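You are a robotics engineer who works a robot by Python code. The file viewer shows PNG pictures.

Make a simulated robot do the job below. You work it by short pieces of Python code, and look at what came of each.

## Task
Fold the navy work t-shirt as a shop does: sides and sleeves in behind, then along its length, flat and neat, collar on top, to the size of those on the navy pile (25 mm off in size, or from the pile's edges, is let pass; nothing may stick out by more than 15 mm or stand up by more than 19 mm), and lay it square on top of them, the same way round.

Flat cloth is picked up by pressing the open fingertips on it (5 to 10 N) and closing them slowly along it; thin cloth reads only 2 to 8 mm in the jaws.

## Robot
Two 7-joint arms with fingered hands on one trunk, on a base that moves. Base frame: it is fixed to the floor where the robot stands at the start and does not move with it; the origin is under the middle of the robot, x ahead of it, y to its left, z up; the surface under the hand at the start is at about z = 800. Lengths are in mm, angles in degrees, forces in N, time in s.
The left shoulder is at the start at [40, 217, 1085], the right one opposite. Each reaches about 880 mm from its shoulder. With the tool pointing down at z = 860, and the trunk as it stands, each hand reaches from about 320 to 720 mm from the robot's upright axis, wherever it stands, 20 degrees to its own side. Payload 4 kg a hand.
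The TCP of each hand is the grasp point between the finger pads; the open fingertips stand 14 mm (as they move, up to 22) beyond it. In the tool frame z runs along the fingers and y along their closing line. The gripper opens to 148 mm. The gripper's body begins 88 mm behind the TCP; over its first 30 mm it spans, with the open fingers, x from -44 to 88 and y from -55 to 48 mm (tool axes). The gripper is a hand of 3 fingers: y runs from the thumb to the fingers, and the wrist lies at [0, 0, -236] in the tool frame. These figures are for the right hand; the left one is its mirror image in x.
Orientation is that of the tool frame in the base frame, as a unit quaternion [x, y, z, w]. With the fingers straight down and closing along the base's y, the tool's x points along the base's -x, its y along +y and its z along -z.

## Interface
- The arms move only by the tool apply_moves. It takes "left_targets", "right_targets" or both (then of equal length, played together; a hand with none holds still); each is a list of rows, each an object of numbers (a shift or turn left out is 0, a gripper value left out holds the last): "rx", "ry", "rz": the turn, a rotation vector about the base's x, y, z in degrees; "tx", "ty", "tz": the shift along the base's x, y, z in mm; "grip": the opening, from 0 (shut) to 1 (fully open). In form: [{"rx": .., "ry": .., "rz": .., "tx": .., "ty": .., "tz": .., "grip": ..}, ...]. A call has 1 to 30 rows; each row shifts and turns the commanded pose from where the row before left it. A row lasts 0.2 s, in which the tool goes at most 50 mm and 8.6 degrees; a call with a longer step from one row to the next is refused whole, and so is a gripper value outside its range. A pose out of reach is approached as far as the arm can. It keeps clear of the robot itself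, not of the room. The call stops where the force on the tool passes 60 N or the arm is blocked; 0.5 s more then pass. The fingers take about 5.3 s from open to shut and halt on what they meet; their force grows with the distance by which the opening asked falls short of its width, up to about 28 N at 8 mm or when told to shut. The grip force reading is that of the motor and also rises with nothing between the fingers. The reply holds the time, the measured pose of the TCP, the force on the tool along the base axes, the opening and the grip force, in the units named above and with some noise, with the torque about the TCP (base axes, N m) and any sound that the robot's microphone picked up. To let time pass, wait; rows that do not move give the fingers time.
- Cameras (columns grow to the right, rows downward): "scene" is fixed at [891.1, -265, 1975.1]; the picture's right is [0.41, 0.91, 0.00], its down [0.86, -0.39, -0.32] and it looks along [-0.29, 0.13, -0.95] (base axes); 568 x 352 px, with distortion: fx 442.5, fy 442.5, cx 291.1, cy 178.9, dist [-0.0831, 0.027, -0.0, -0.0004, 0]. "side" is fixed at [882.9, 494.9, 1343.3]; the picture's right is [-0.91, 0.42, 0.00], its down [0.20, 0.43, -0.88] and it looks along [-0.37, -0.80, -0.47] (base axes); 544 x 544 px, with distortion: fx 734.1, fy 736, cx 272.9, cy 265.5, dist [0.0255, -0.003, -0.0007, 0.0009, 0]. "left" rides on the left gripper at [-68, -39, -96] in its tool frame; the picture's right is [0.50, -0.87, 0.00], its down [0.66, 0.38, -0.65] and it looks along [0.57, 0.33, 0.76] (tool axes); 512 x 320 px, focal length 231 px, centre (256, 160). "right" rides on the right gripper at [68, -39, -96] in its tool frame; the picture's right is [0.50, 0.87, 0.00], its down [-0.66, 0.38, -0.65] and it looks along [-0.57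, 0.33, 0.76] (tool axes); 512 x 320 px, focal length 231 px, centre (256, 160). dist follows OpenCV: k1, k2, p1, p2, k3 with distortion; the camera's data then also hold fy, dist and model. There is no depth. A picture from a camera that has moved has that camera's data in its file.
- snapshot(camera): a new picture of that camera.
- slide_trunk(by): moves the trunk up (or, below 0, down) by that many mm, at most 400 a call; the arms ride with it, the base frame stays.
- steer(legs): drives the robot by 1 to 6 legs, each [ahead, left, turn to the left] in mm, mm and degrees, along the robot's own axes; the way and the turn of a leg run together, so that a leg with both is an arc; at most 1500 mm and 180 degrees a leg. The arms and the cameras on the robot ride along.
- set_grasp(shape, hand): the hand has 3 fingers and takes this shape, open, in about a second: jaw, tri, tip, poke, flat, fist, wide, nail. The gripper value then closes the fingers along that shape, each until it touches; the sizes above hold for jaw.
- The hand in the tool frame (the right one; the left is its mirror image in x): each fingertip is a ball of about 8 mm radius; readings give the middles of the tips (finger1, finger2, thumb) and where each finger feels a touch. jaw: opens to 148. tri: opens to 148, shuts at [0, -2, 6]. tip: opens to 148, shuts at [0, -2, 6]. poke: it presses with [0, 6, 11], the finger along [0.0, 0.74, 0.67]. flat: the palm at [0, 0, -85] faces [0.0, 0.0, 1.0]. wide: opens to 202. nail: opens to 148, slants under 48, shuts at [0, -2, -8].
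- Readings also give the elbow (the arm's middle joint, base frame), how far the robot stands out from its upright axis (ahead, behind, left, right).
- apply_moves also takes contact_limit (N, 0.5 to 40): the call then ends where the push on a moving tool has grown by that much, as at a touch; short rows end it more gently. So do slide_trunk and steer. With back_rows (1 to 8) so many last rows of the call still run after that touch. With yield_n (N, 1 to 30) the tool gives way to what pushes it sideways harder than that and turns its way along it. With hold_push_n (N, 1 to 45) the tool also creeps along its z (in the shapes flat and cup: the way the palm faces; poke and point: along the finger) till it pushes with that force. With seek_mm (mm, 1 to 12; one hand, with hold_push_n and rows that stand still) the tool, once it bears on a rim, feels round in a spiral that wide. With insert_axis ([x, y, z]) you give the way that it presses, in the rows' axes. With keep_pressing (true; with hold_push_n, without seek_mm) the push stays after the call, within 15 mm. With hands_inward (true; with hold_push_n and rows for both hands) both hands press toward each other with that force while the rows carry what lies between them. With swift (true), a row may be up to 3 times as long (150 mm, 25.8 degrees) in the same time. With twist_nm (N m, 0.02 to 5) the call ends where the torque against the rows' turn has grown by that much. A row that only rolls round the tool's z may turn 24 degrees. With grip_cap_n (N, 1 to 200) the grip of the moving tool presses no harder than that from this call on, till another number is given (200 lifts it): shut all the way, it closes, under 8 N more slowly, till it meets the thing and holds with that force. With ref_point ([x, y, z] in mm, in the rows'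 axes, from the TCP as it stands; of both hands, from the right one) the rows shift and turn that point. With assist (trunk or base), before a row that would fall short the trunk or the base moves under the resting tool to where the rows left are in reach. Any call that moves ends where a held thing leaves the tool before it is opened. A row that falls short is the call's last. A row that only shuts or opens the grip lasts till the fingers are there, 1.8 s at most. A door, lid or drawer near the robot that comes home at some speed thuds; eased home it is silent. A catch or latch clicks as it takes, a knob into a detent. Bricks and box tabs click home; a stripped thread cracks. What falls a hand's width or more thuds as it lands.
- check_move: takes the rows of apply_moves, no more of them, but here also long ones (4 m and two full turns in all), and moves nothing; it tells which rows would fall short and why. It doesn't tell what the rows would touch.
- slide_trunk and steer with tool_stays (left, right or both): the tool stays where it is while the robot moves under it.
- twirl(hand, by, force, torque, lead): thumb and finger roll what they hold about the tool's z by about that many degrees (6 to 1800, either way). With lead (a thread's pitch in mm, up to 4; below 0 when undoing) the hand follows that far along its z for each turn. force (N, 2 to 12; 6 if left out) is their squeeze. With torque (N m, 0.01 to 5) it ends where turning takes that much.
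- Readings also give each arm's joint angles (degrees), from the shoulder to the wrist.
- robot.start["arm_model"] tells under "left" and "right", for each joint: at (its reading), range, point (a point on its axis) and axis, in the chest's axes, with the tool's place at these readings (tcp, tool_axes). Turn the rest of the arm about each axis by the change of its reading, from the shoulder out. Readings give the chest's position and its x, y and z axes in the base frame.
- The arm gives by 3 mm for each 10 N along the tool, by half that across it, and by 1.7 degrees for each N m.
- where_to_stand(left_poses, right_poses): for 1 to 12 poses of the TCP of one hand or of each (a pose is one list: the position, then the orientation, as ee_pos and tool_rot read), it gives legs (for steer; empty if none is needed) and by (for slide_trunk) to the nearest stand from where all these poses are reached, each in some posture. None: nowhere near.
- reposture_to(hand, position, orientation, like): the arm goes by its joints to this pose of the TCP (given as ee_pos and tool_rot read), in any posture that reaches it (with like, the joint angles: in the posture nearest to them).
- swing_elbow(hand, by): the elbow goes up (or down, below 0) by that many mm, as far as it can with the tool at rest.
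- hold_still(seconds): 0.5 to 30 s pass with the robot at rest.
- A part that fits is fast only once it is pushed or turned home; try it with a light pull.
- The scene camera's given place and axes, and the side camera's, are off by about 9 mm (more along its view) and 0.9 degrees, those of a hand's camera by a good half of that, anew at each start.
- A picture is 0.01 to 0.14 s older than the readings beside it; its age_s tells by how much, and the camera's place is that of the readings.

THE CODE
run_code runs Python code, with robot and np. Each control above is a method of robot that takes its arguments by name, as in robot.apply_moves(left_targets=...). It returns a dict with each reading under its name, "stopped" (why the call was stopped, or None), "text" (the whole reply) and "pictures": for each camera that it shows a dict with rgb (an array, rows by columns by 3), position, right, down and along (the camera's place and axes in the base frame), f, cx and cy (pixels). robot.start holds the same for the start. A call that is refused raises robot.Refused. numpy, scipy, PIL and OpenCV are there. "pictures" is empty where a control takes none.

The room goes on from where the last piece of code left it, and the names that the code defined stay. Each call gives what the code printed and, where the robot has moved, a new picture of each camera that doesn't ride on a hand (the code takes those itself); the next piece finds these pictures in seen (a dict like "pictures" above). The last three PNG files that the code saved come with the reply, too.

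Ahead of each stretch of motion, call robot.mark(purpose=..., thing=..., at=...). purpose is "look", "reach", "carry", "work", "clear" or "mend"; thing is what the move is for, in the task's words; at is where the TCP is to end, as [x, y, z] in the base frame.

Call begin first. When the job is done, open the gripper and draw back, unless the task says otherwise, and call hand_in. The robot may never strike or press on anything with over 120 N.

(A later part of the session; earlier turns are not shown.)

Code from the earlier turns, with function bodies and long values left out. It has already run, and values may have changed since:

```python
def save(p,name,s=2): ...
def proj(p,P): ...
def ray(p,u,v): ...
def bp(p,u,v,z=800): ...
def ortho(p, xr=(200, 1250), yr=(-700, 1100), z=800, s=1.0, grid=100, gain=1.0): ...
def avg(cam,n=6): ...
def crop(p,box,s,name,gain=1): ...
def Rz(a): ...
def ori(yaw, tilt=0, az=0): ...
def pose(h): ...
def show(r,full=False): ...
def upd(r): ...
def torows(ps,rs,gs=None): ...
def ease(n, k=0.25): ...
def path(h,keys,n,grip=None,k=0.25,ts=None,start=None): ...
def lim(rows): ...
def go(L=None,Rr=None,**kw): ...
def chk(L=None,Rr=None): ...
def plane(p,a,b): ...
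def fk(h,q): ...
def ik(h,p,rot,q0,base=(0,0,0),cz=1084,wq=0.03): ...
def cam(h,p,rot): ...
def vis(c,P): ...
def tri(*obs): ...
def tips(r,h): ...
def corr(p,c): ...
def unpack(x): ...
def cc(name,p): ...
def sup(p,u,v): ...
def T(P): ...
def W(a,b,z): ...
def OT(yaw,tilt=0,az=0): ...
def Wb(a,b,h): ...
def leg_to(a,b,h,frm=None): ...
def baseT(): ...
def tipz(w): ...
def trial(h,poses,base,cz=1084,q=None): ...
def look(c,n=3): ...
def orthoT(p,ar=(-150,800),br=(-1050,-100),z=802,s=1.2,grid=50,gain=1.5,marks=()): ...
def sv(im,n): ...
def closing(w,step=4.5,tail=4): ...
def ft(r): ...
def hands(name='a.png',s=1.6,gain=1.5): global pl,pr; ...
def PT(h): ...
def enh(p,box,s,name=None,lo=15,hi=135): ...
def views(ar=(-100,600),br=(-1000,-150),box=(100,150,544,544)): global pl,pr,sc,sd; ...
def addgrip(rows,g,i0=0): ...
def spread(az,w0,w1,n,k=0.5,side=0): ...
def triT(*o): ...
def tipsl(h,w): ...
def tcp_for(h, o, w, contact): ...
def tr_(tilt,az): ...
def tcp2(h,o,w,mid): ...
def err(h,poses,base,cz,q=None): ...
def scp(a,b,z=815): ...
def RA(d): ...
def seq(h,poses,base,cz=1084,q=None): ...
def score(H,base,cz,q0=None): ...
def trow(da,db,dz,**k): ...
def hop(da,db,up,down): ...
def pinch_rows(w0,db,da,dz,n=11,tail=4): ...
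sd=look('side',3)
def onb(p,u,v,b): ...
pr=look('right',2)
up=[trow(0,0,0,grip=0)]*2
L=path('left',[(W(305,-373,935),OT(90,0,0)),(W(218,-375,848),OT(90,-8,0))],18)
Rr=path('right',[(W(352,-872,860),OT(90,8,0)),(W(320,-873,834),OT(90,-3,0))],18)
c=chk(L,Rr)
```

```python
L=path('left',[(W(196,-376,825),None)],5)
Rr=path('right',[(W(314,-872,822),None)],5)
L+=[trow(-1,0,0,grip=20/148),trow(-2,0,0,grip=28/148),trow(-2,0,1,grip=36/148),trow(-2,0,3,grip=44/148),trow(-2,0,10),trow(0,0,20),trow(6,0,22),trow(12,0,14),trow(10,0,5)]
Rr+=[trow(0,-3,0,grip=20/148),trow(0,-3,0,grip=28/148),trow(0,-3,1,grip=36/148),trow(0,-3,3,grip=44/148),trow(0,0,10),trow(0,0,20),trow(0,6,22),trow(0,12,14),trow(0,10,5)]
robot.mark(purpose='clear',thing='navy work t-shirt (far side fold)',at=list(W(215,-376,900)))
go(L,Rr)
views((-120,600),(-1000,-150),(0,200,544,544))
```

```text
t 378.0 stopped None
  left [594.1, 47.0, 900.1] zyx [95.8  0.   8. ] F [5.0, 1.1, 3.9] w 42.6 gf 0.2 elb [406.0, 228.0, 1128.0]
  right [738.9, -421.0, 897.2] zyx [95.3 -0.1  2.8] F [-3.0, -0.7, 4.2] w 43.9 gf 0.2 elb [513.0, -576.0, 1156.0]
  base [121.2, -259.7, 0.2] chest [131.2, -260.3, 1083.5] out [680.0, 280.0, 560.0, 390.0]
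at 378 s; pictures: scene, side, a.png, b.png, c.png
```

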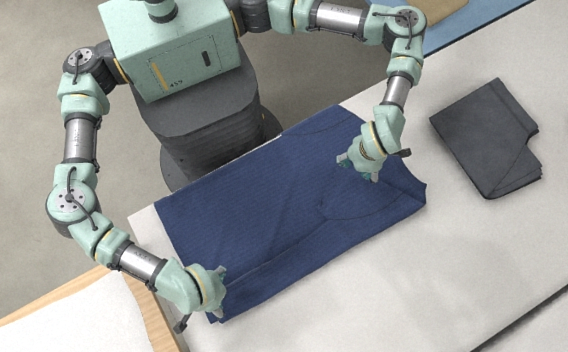

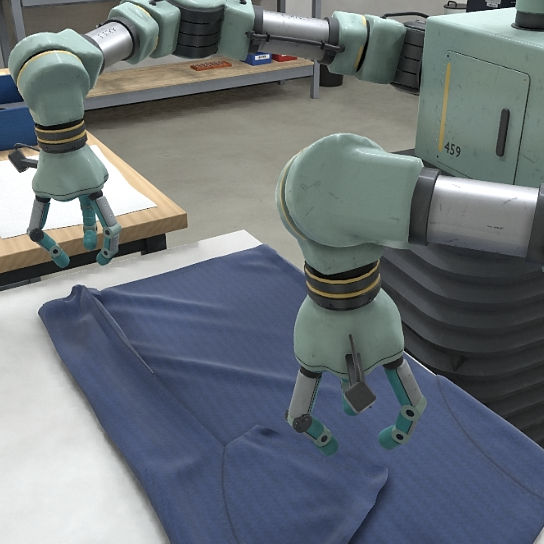

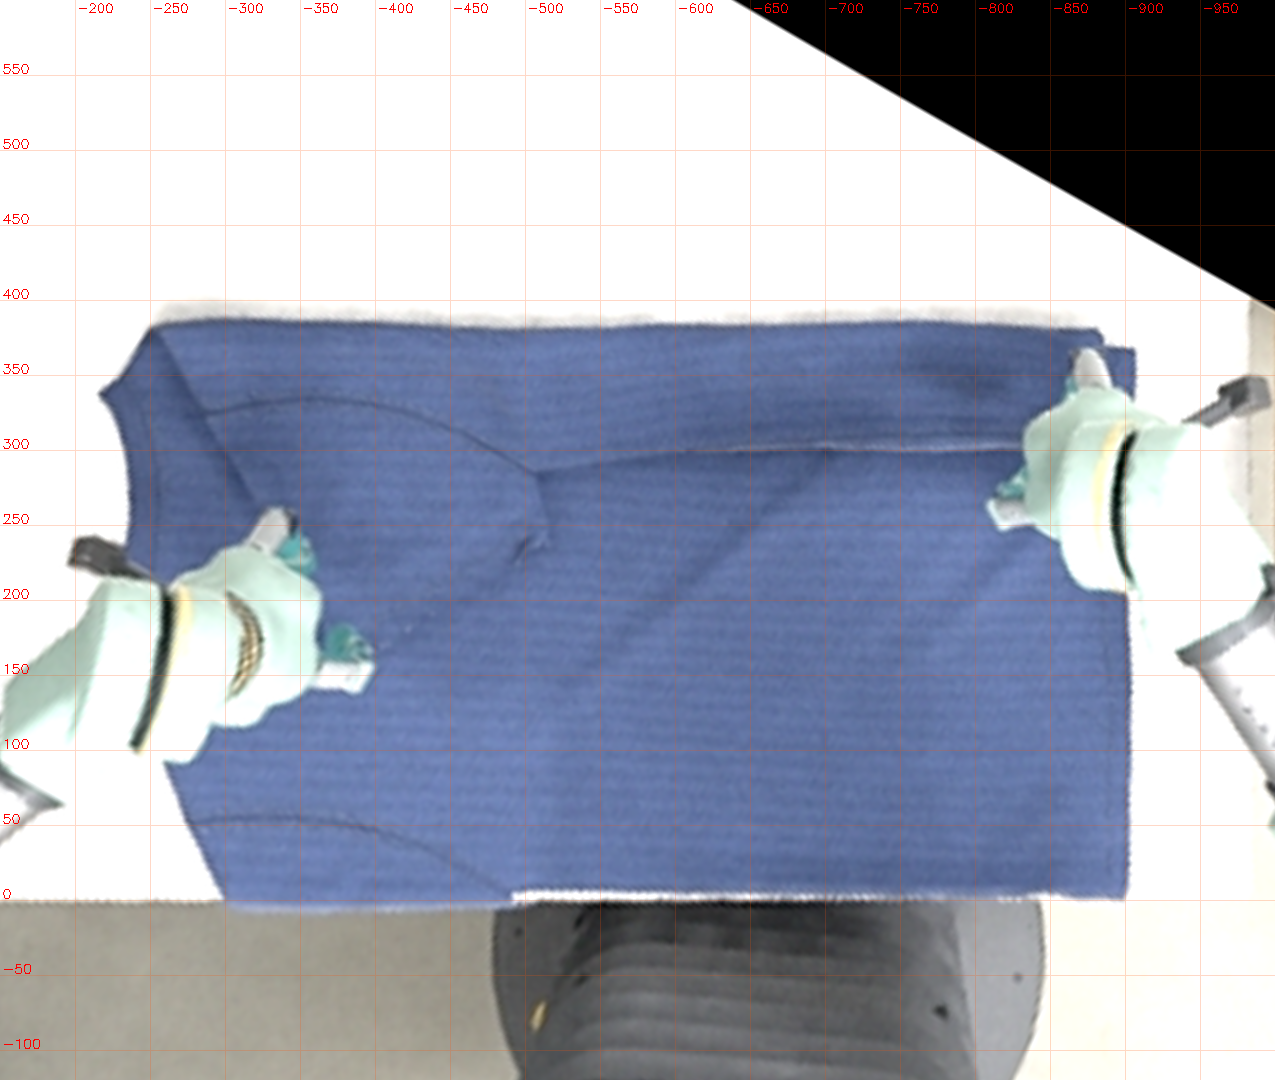

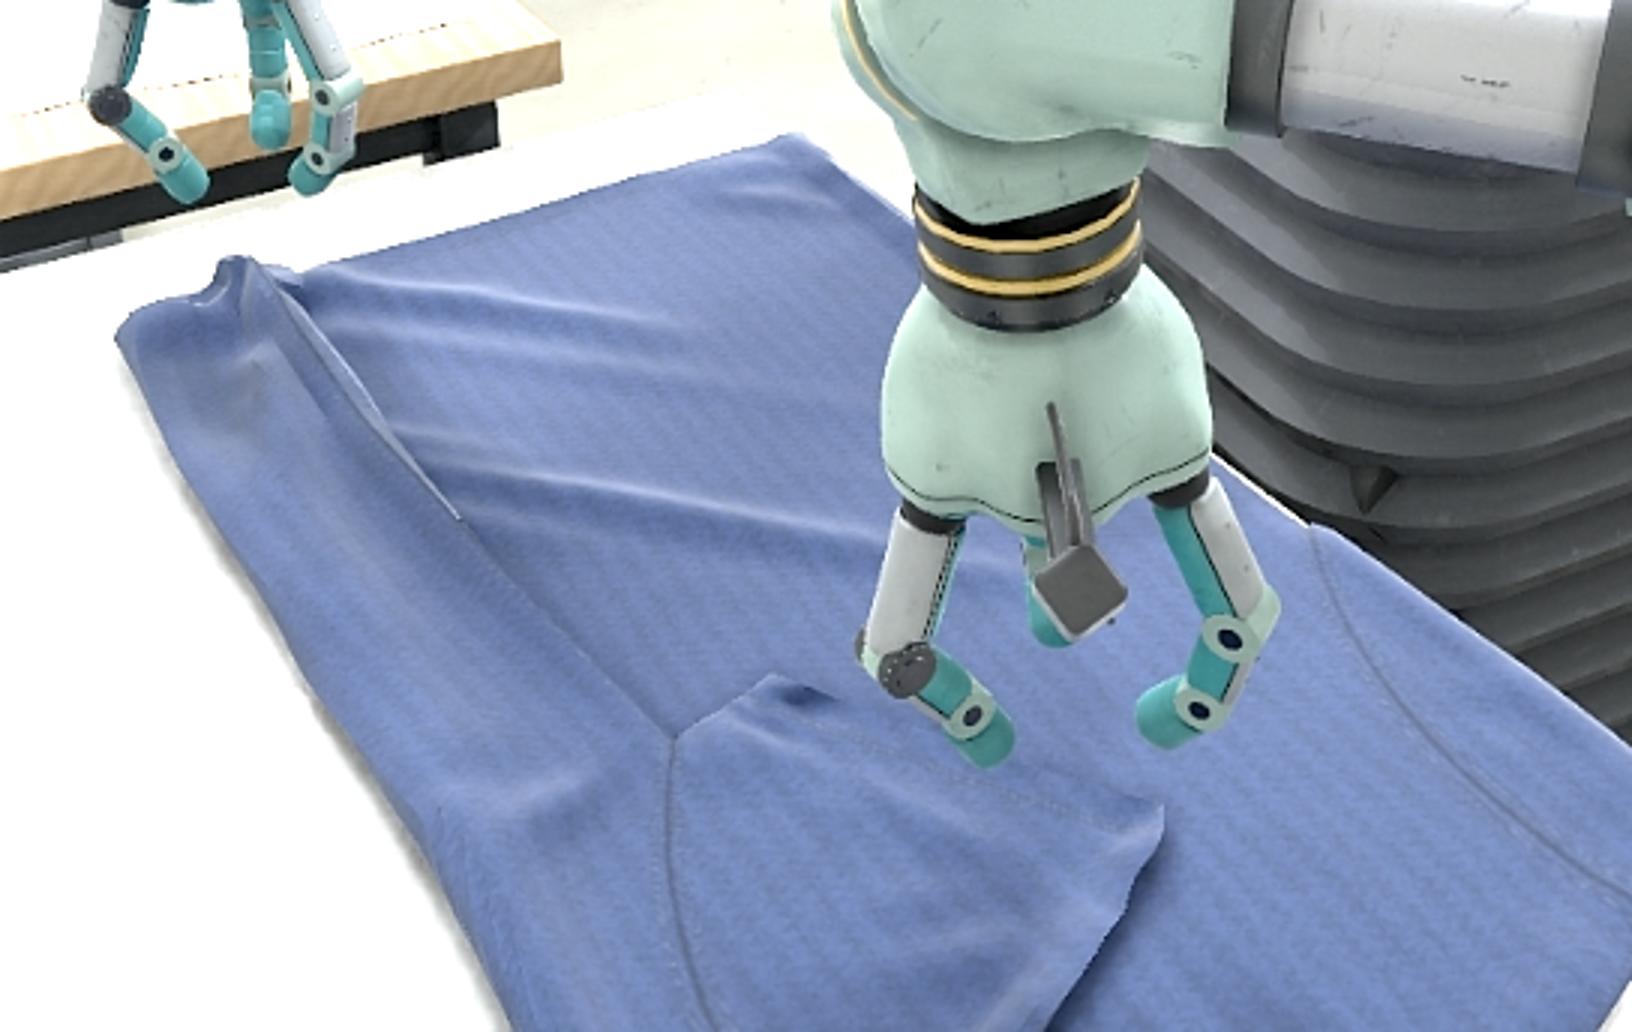

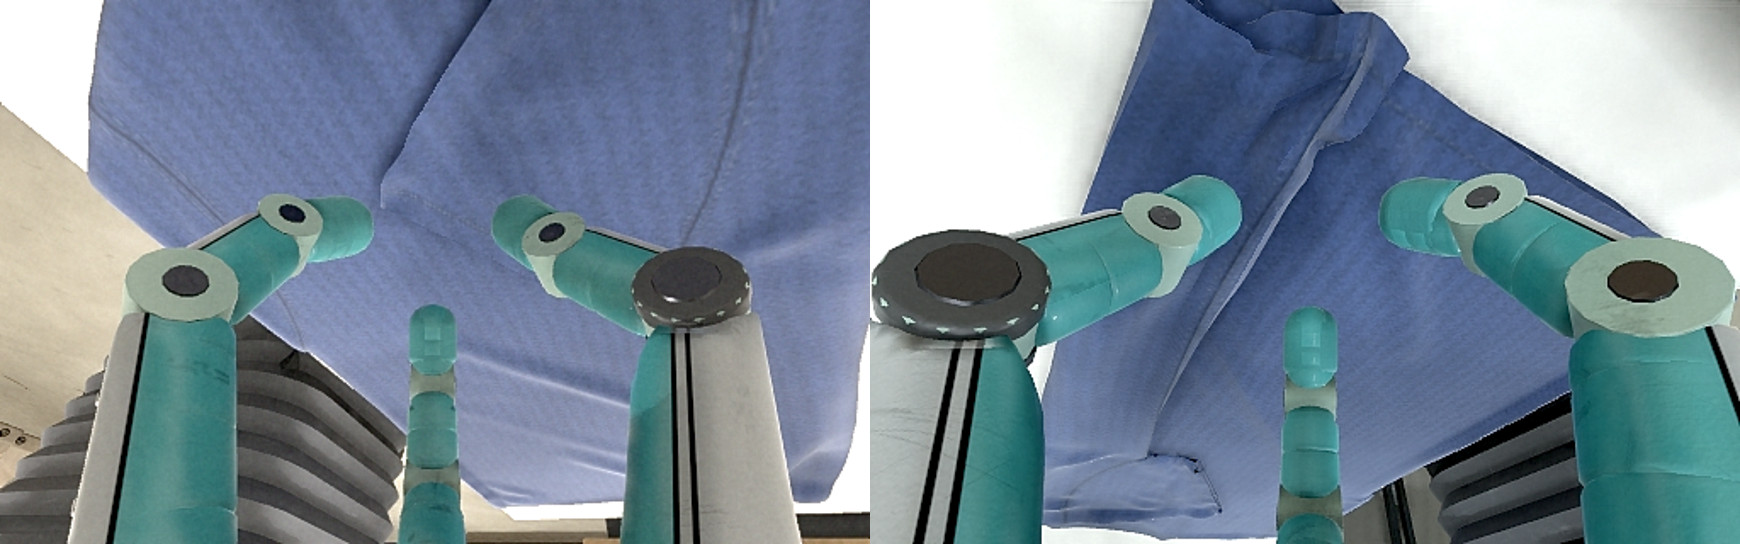

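```python
enh(pr,(130,0,400,200),5,'a.png',lo=20,hi=170)
enh(sd,(20,260,190,400),7,'b.png',hi=160)
print(triT((pr,283,28),(sd,80,286)))
```

```text
(array([ 317. , -898.8,  820.9]), [0.9, 0.9])
at 378 s; pictures: a.png, b.png
```

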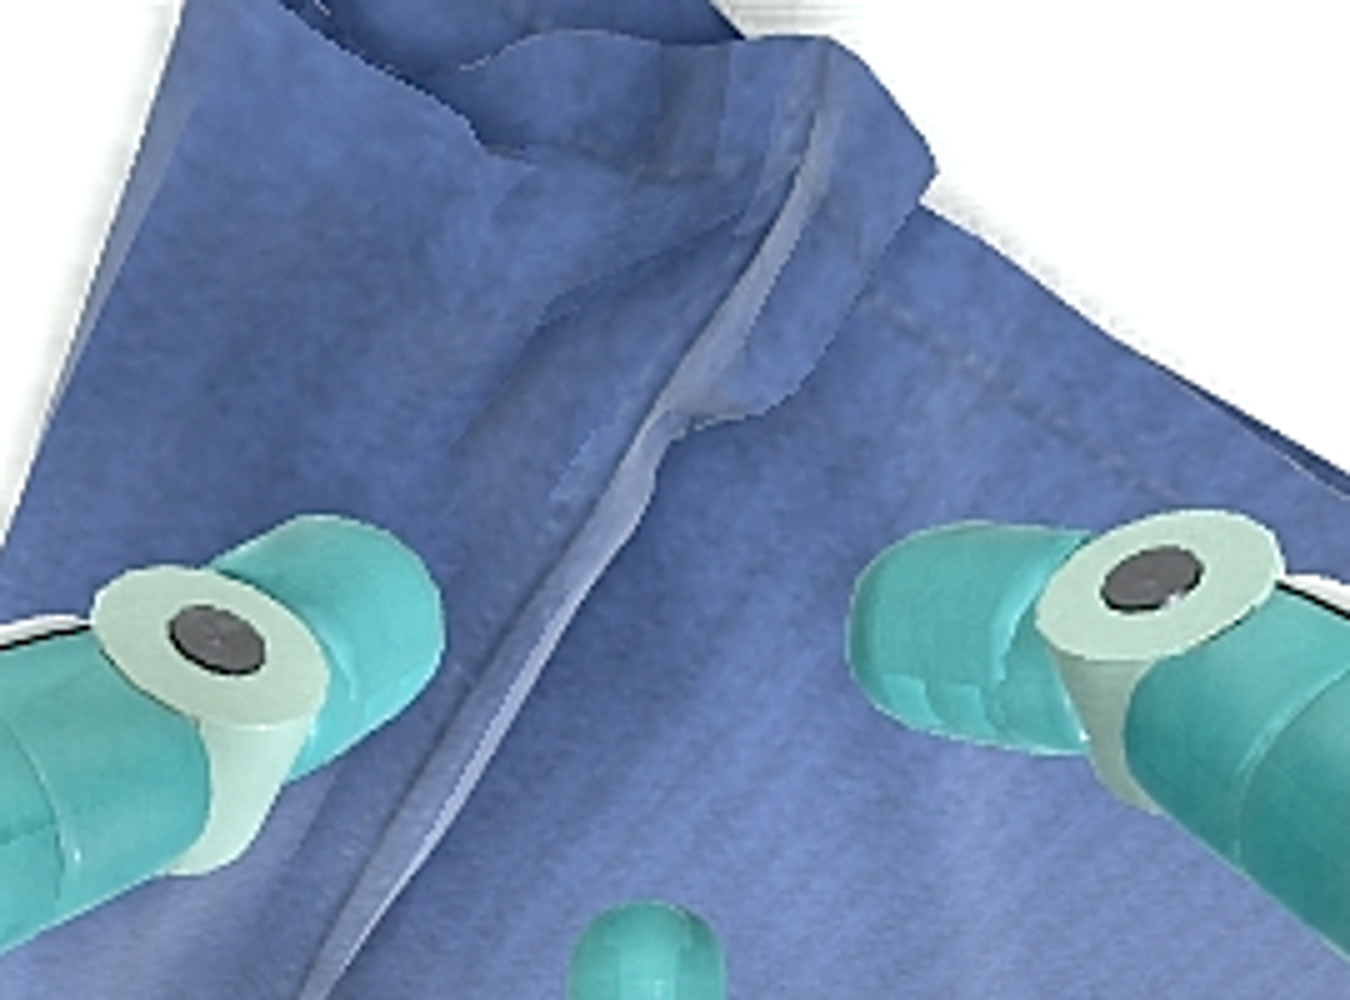

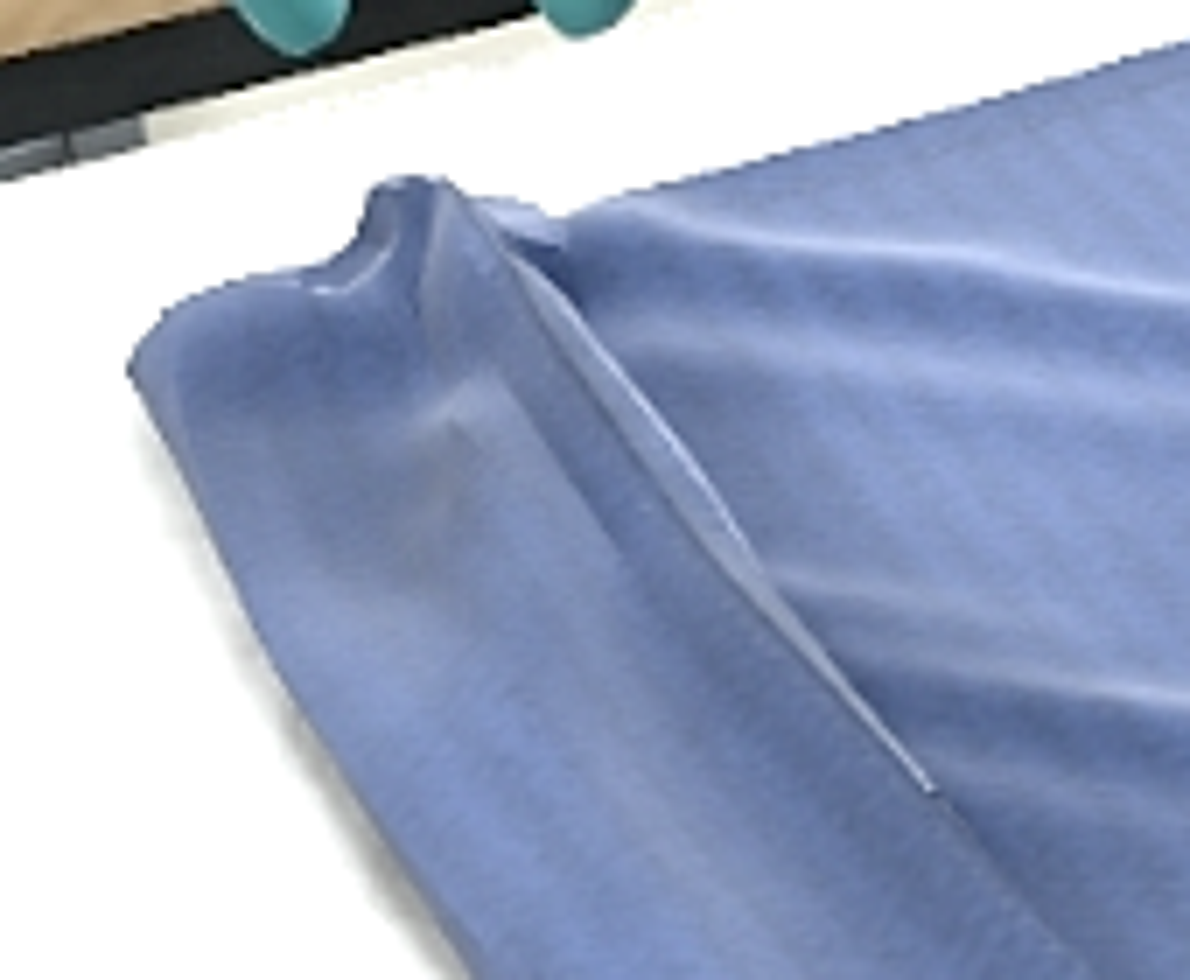

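```python
oL=OT(90,28,0); oS=OT(0,33,-90); w=36
pL=tcp2('left',oL,148,W(356,-372,802.6))
pA=tcp2('right',oS,w,W(345,-742,835)); pB=tcp2('right',oS,w,W(343,-775,806.5)); pC=tcp2('right',oS,w,W(328,-922,806)); pD=tcp2('right',oS,w,W(326,-934,816))
L=path('left',[(pL+np.array([0,0,45]),oL),(pL,oL)],22,ts=[0,0.7,1]); addgrip(L,1.0)
Ra=path('right',[(pA+np.array([0,0,30]),oS),(pA,oS),(pB,oS)],22,ts=[0,0.7,0.85,1]); addgrip(Ra,w/148)
Rb=path('right',[(pC,oS)],15,start=(pB,oS),k=0.15)
Rc=path('right',[(pD,oS),(pD+np.array([0,0,45])+W(0,25,0)-W(0,0,0),oS)],6,start=(pC,oS))
print(lim(L),lim(Ra),lim(Rb),lim(Rc)); c=chk(L,Ra)
if 'every row is in reach' in c['text']:
    robot.mark(purpose='work',thing='navy work t-shirt (smooth the far flap)',at=list(pC))
    r=go(L,Ra)
    for h in ('left','right'): print([T(p).round(1) for p in tips(r,h)])
    if r['left_contact_force'][2]<9: r=go([trow(0,0,-1.5),trow(0,0,0)],None)
    r=go(None,Rb+Rc)
views((-120,600),(-1000,-150),(0,200,544,544))
```

```text
(np.float64(20.0), np.float64(2.9)) (np.float64(13.7), np.float64(7.5)) (np.float64(11.0), np.float64(0.0)) (np.float64(16.9), np.float64(0.0))
every row is in reach
left fingertips at the last pose, as now bent (base frame): [[754.0, 94.0, 823.0], [759.0, 43.0, 823.0], [796.0, 72.0, 844.0]]
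right fingertips at the last pose, as now bent (base frame): [[734.0, -338.0, 813.0], [786.0, -333.0, 813.0], [764.0, -373.0, 837.0]]
t 383.6 stopped None
  left [766.8, 69.0, 836.0] zyx [ 95.6   0.1 -27.9] F [1.9, 1.7, 8.2] w 146.8 gf 0.1 elb [422.0, 215.0, 1062.0]
  right [760.1, -345.2, 826.9] zyx [  6.9   0.5 -32.4] F [0.7, -0.4, 1.5] w 36.0 gf 0.2 elb [521.0, -383.0, 1090.0]
  base [121.2, -259.7, 0.2] chest [131.1, -259.5, 1083.5] out [730.0, 280.0, 540.0, 280.0]
[array([ 356.5, -301. ,  811.8]), array([ 357. , -442.7,  811.7]), array([ 465.1, -370.3,  869. ])]
[array([ 319. , -775.3,  815.5]), array([ 365. , -775.1,  814.5]), array([ 343.1, -808.1,  835.8])]
t 384.7 stopped None
  left [767.3, 68.9, 835.4] zyx [ 95.6   0.1 -27.9] F [1.2, 2.4, 11.1] w 146.8 gf 0.0 elb [422.0, 215.0, 1061.0]
  right [759.5, -344.8, 826.8] zyx [  6.9   0.5 -32.4] F [0.1, -0.4, 1.8] w 36.0 gf 0.1 elb [521.0, -382.0, 1090.0]
  base [121.2, -259.7, 0.2] chest [130.8, -259.6, 1083.5] out [730.0, 280.0, 540.0, 280.0]
t 390.2 stopped None
  left [767.2, 68.7, 835.6] zyx [ 95.4   0.  -27.9] F [2.3, 2.4, 10.1] w 146.8 gf 0.0 elb [422.0, 215.0, 1061.0]
  right [756.8, -479.3, 882.4] zyx [  6.8   0.4 -32.4] F [0.6, -0.8, 1.3] w 35.0 gf 0.0 elb [524.0, -521.0, 1154.0]
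  base [121.2, -259.7, 0.2] chest [130.9, -260.3, 1083.7] out [730.0, 280.0, 540.0, 340.0]
at 390 s; pictures: scene, side, a.png, b.png, c.png
```

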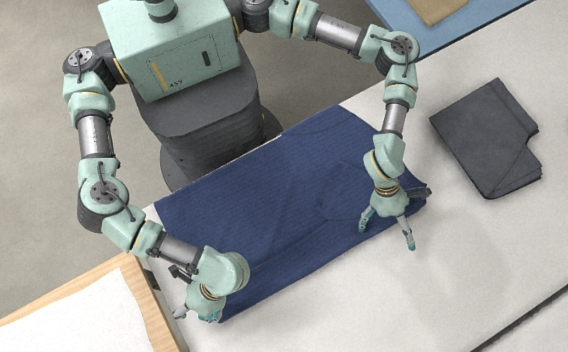

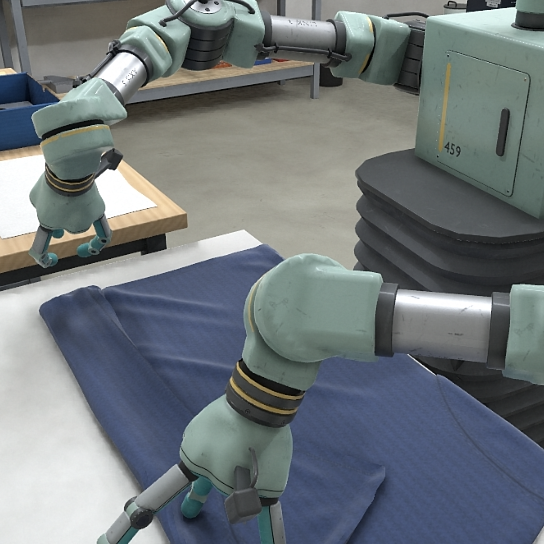

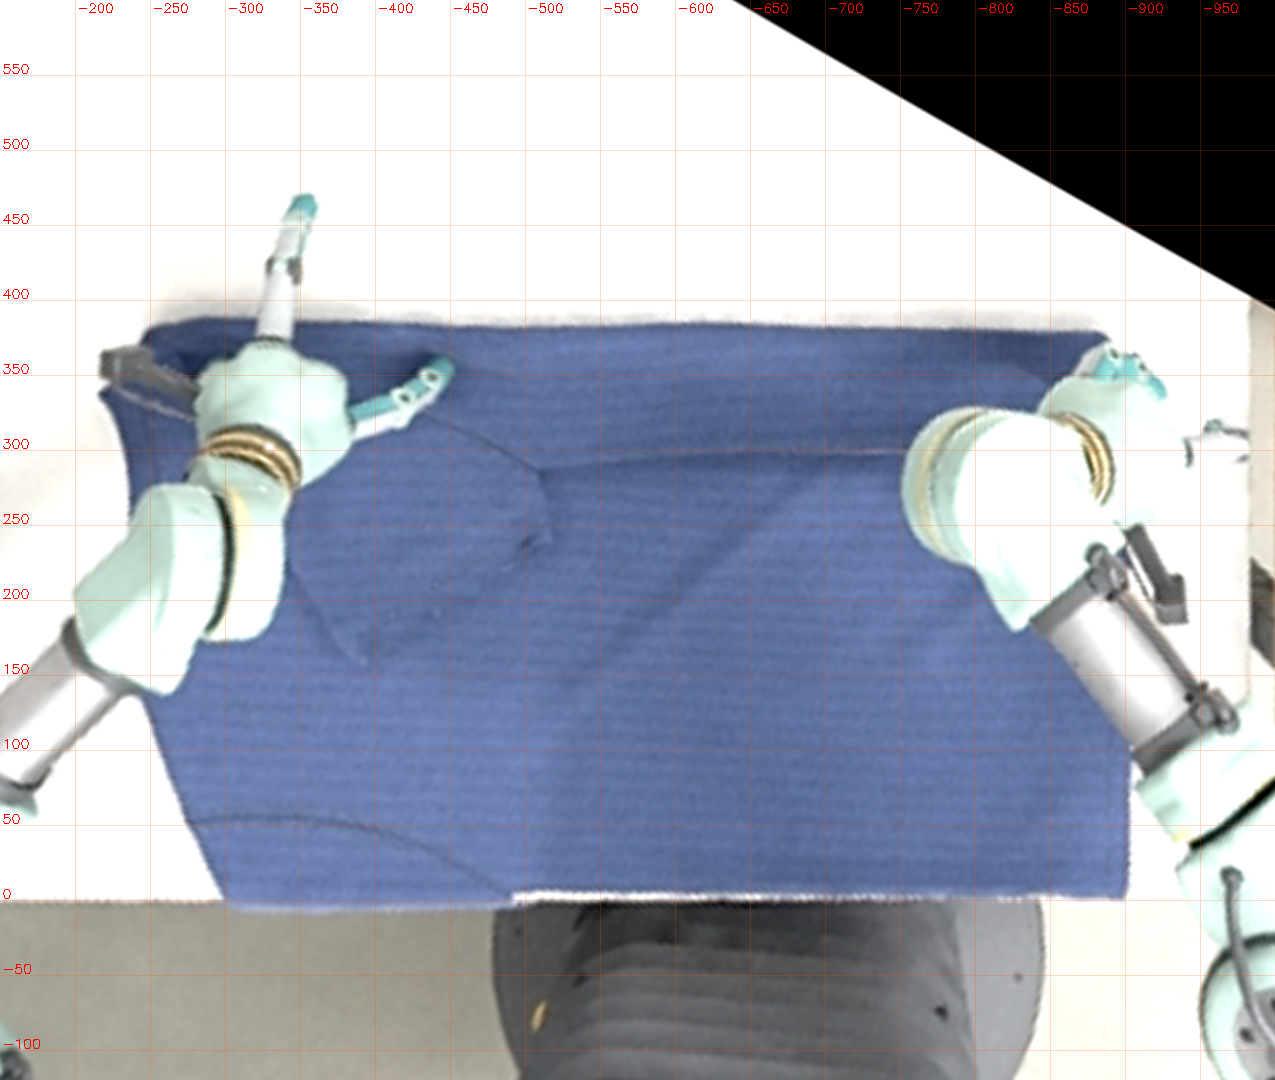

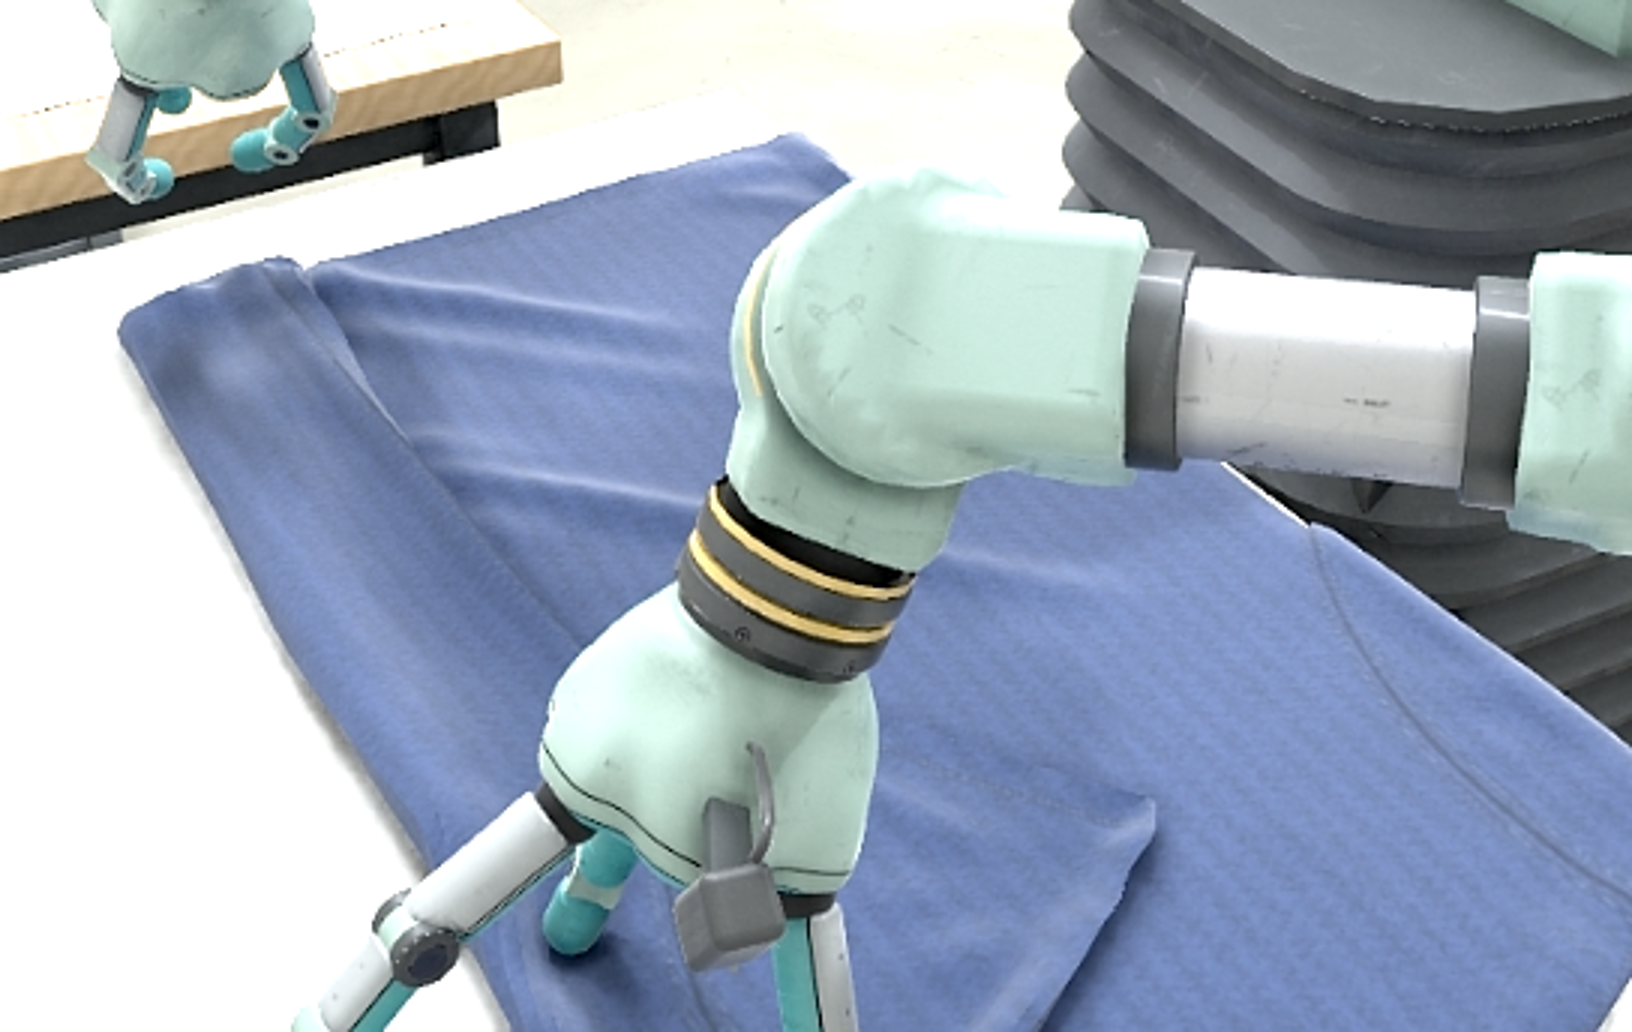

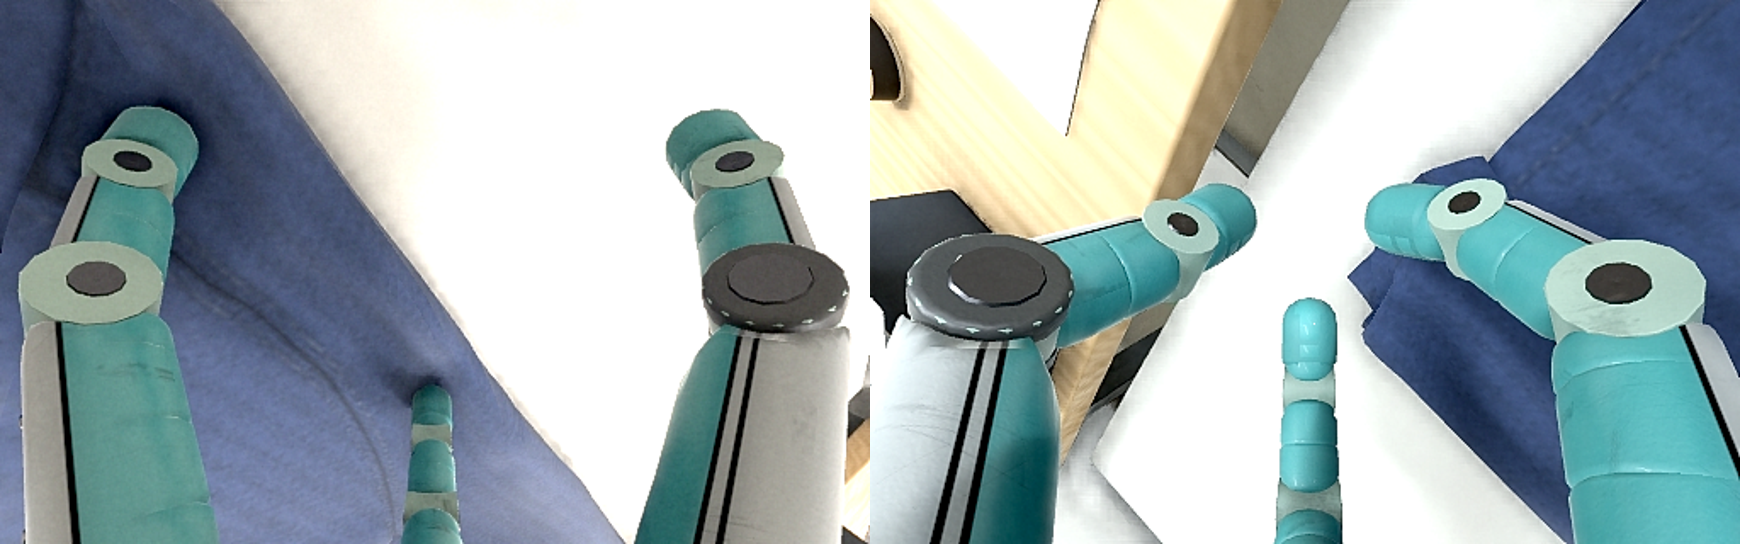

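```python
oR=OT(90,36,0)
pR=tcp2('right',oR,148,W(352,-765,802.6))
Ra=path('right',[(pR+np.array([0,0,45]),oR),(pR,oR)],22,ts=[0,0.75,1]); addgrip(Ra,1.0)
print(lim(Ra)); c=chk(None,Ra)
if 'every row is in reach' in c['text']:
    robot.mark(purpose='mend',thing='navy work t-shirt (draw the near sleeve onto the table)',at=list(pR))
    r=go(None,Ra+[trow(0,0,-1)])
    pl_,ol_=pose('left');pr_,or_=pose('right');d=W(110,0,0)-W(0,0,0)
    L=path('left',[(pl_+d,None)],16);Rr=path('right',[(pr_+d,None)],16)
    c=chk(L,Rr)
    if 'every row is in reach' in c['text']:
        robot.mark(purpose='mend',thing='navy work t-shirt (draw the near sleeve onto the table)',at=list(pr_+d))
        r=go(L,Rr,hold_push_n=12,insert_axis=[0,0,-1])
views((-120,600),(-1000,-150),(0,200,544,544))
```

```text
(np.float64(17.7), np.float64(6.6))
every row is in reach
right fingertips at the last pose, as now bent (base frame): [[792.0, -346.0, 826.0], [788.0, -302.0, 827.0], [821.0, -321.0, 849.0]]
t 395.0 stopped None
  left [766.9, 68.7, 835.7] zyx [ 95.4   0.1 -27.9] F [2.8, 2.1, 9.3] w 146.8 gf 0.1 elb [422.0, 215.0, 1061.0]
  right [796.9, -322.7, 840.9] zyx [ 95.5  -0.1 -36.1] F [-4.5, -1.6, 9.8] w 146.5 gf 0.1 elb [521.0, -567.0, 1120.0]
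  base [121.2, -259.7, 0.2] chest [130.3, -260.3, 1083.7] out [750.0, 280.0, 540.0, 380.0]
every row is in reach
left fingertips at the last pose, as now bent (base frame): [[837.0, 147.0, 809.0], [850.0, 6.0, 809.0], [951.0, 86.0, 867.0]]
right fingertips at the last pose, as now bent (base frame): [[884.0, -386.0, 809.0], [870.0, -245.0, 809.0], [976.0, -306.0, 881.0]]
t 398.9 stopped None
  left [875.3, 78.8, 835.2] zyx [ 95.4   0.1 -27.6] F [-0.5, 2.1, 12.6] w 146.8 gf 0.0 elb [489.0, 123.0, 1057.0]
  right [905.7, -312.7, 840.5] zyx [ 95.4   0.1 -35.8] F [-5.5, -2.1, 11.3] w 146.8 gf 0.1 elb [534.0, -477.0, 1079.0]
  base [121.2, -259.7, 0.2] chest [129.4, -260.5, 1083.7] out [860.0, 280.0, 440.0, 300.0]
at 399 s; pictures: scene, side, a.png, b.png, c.png
```

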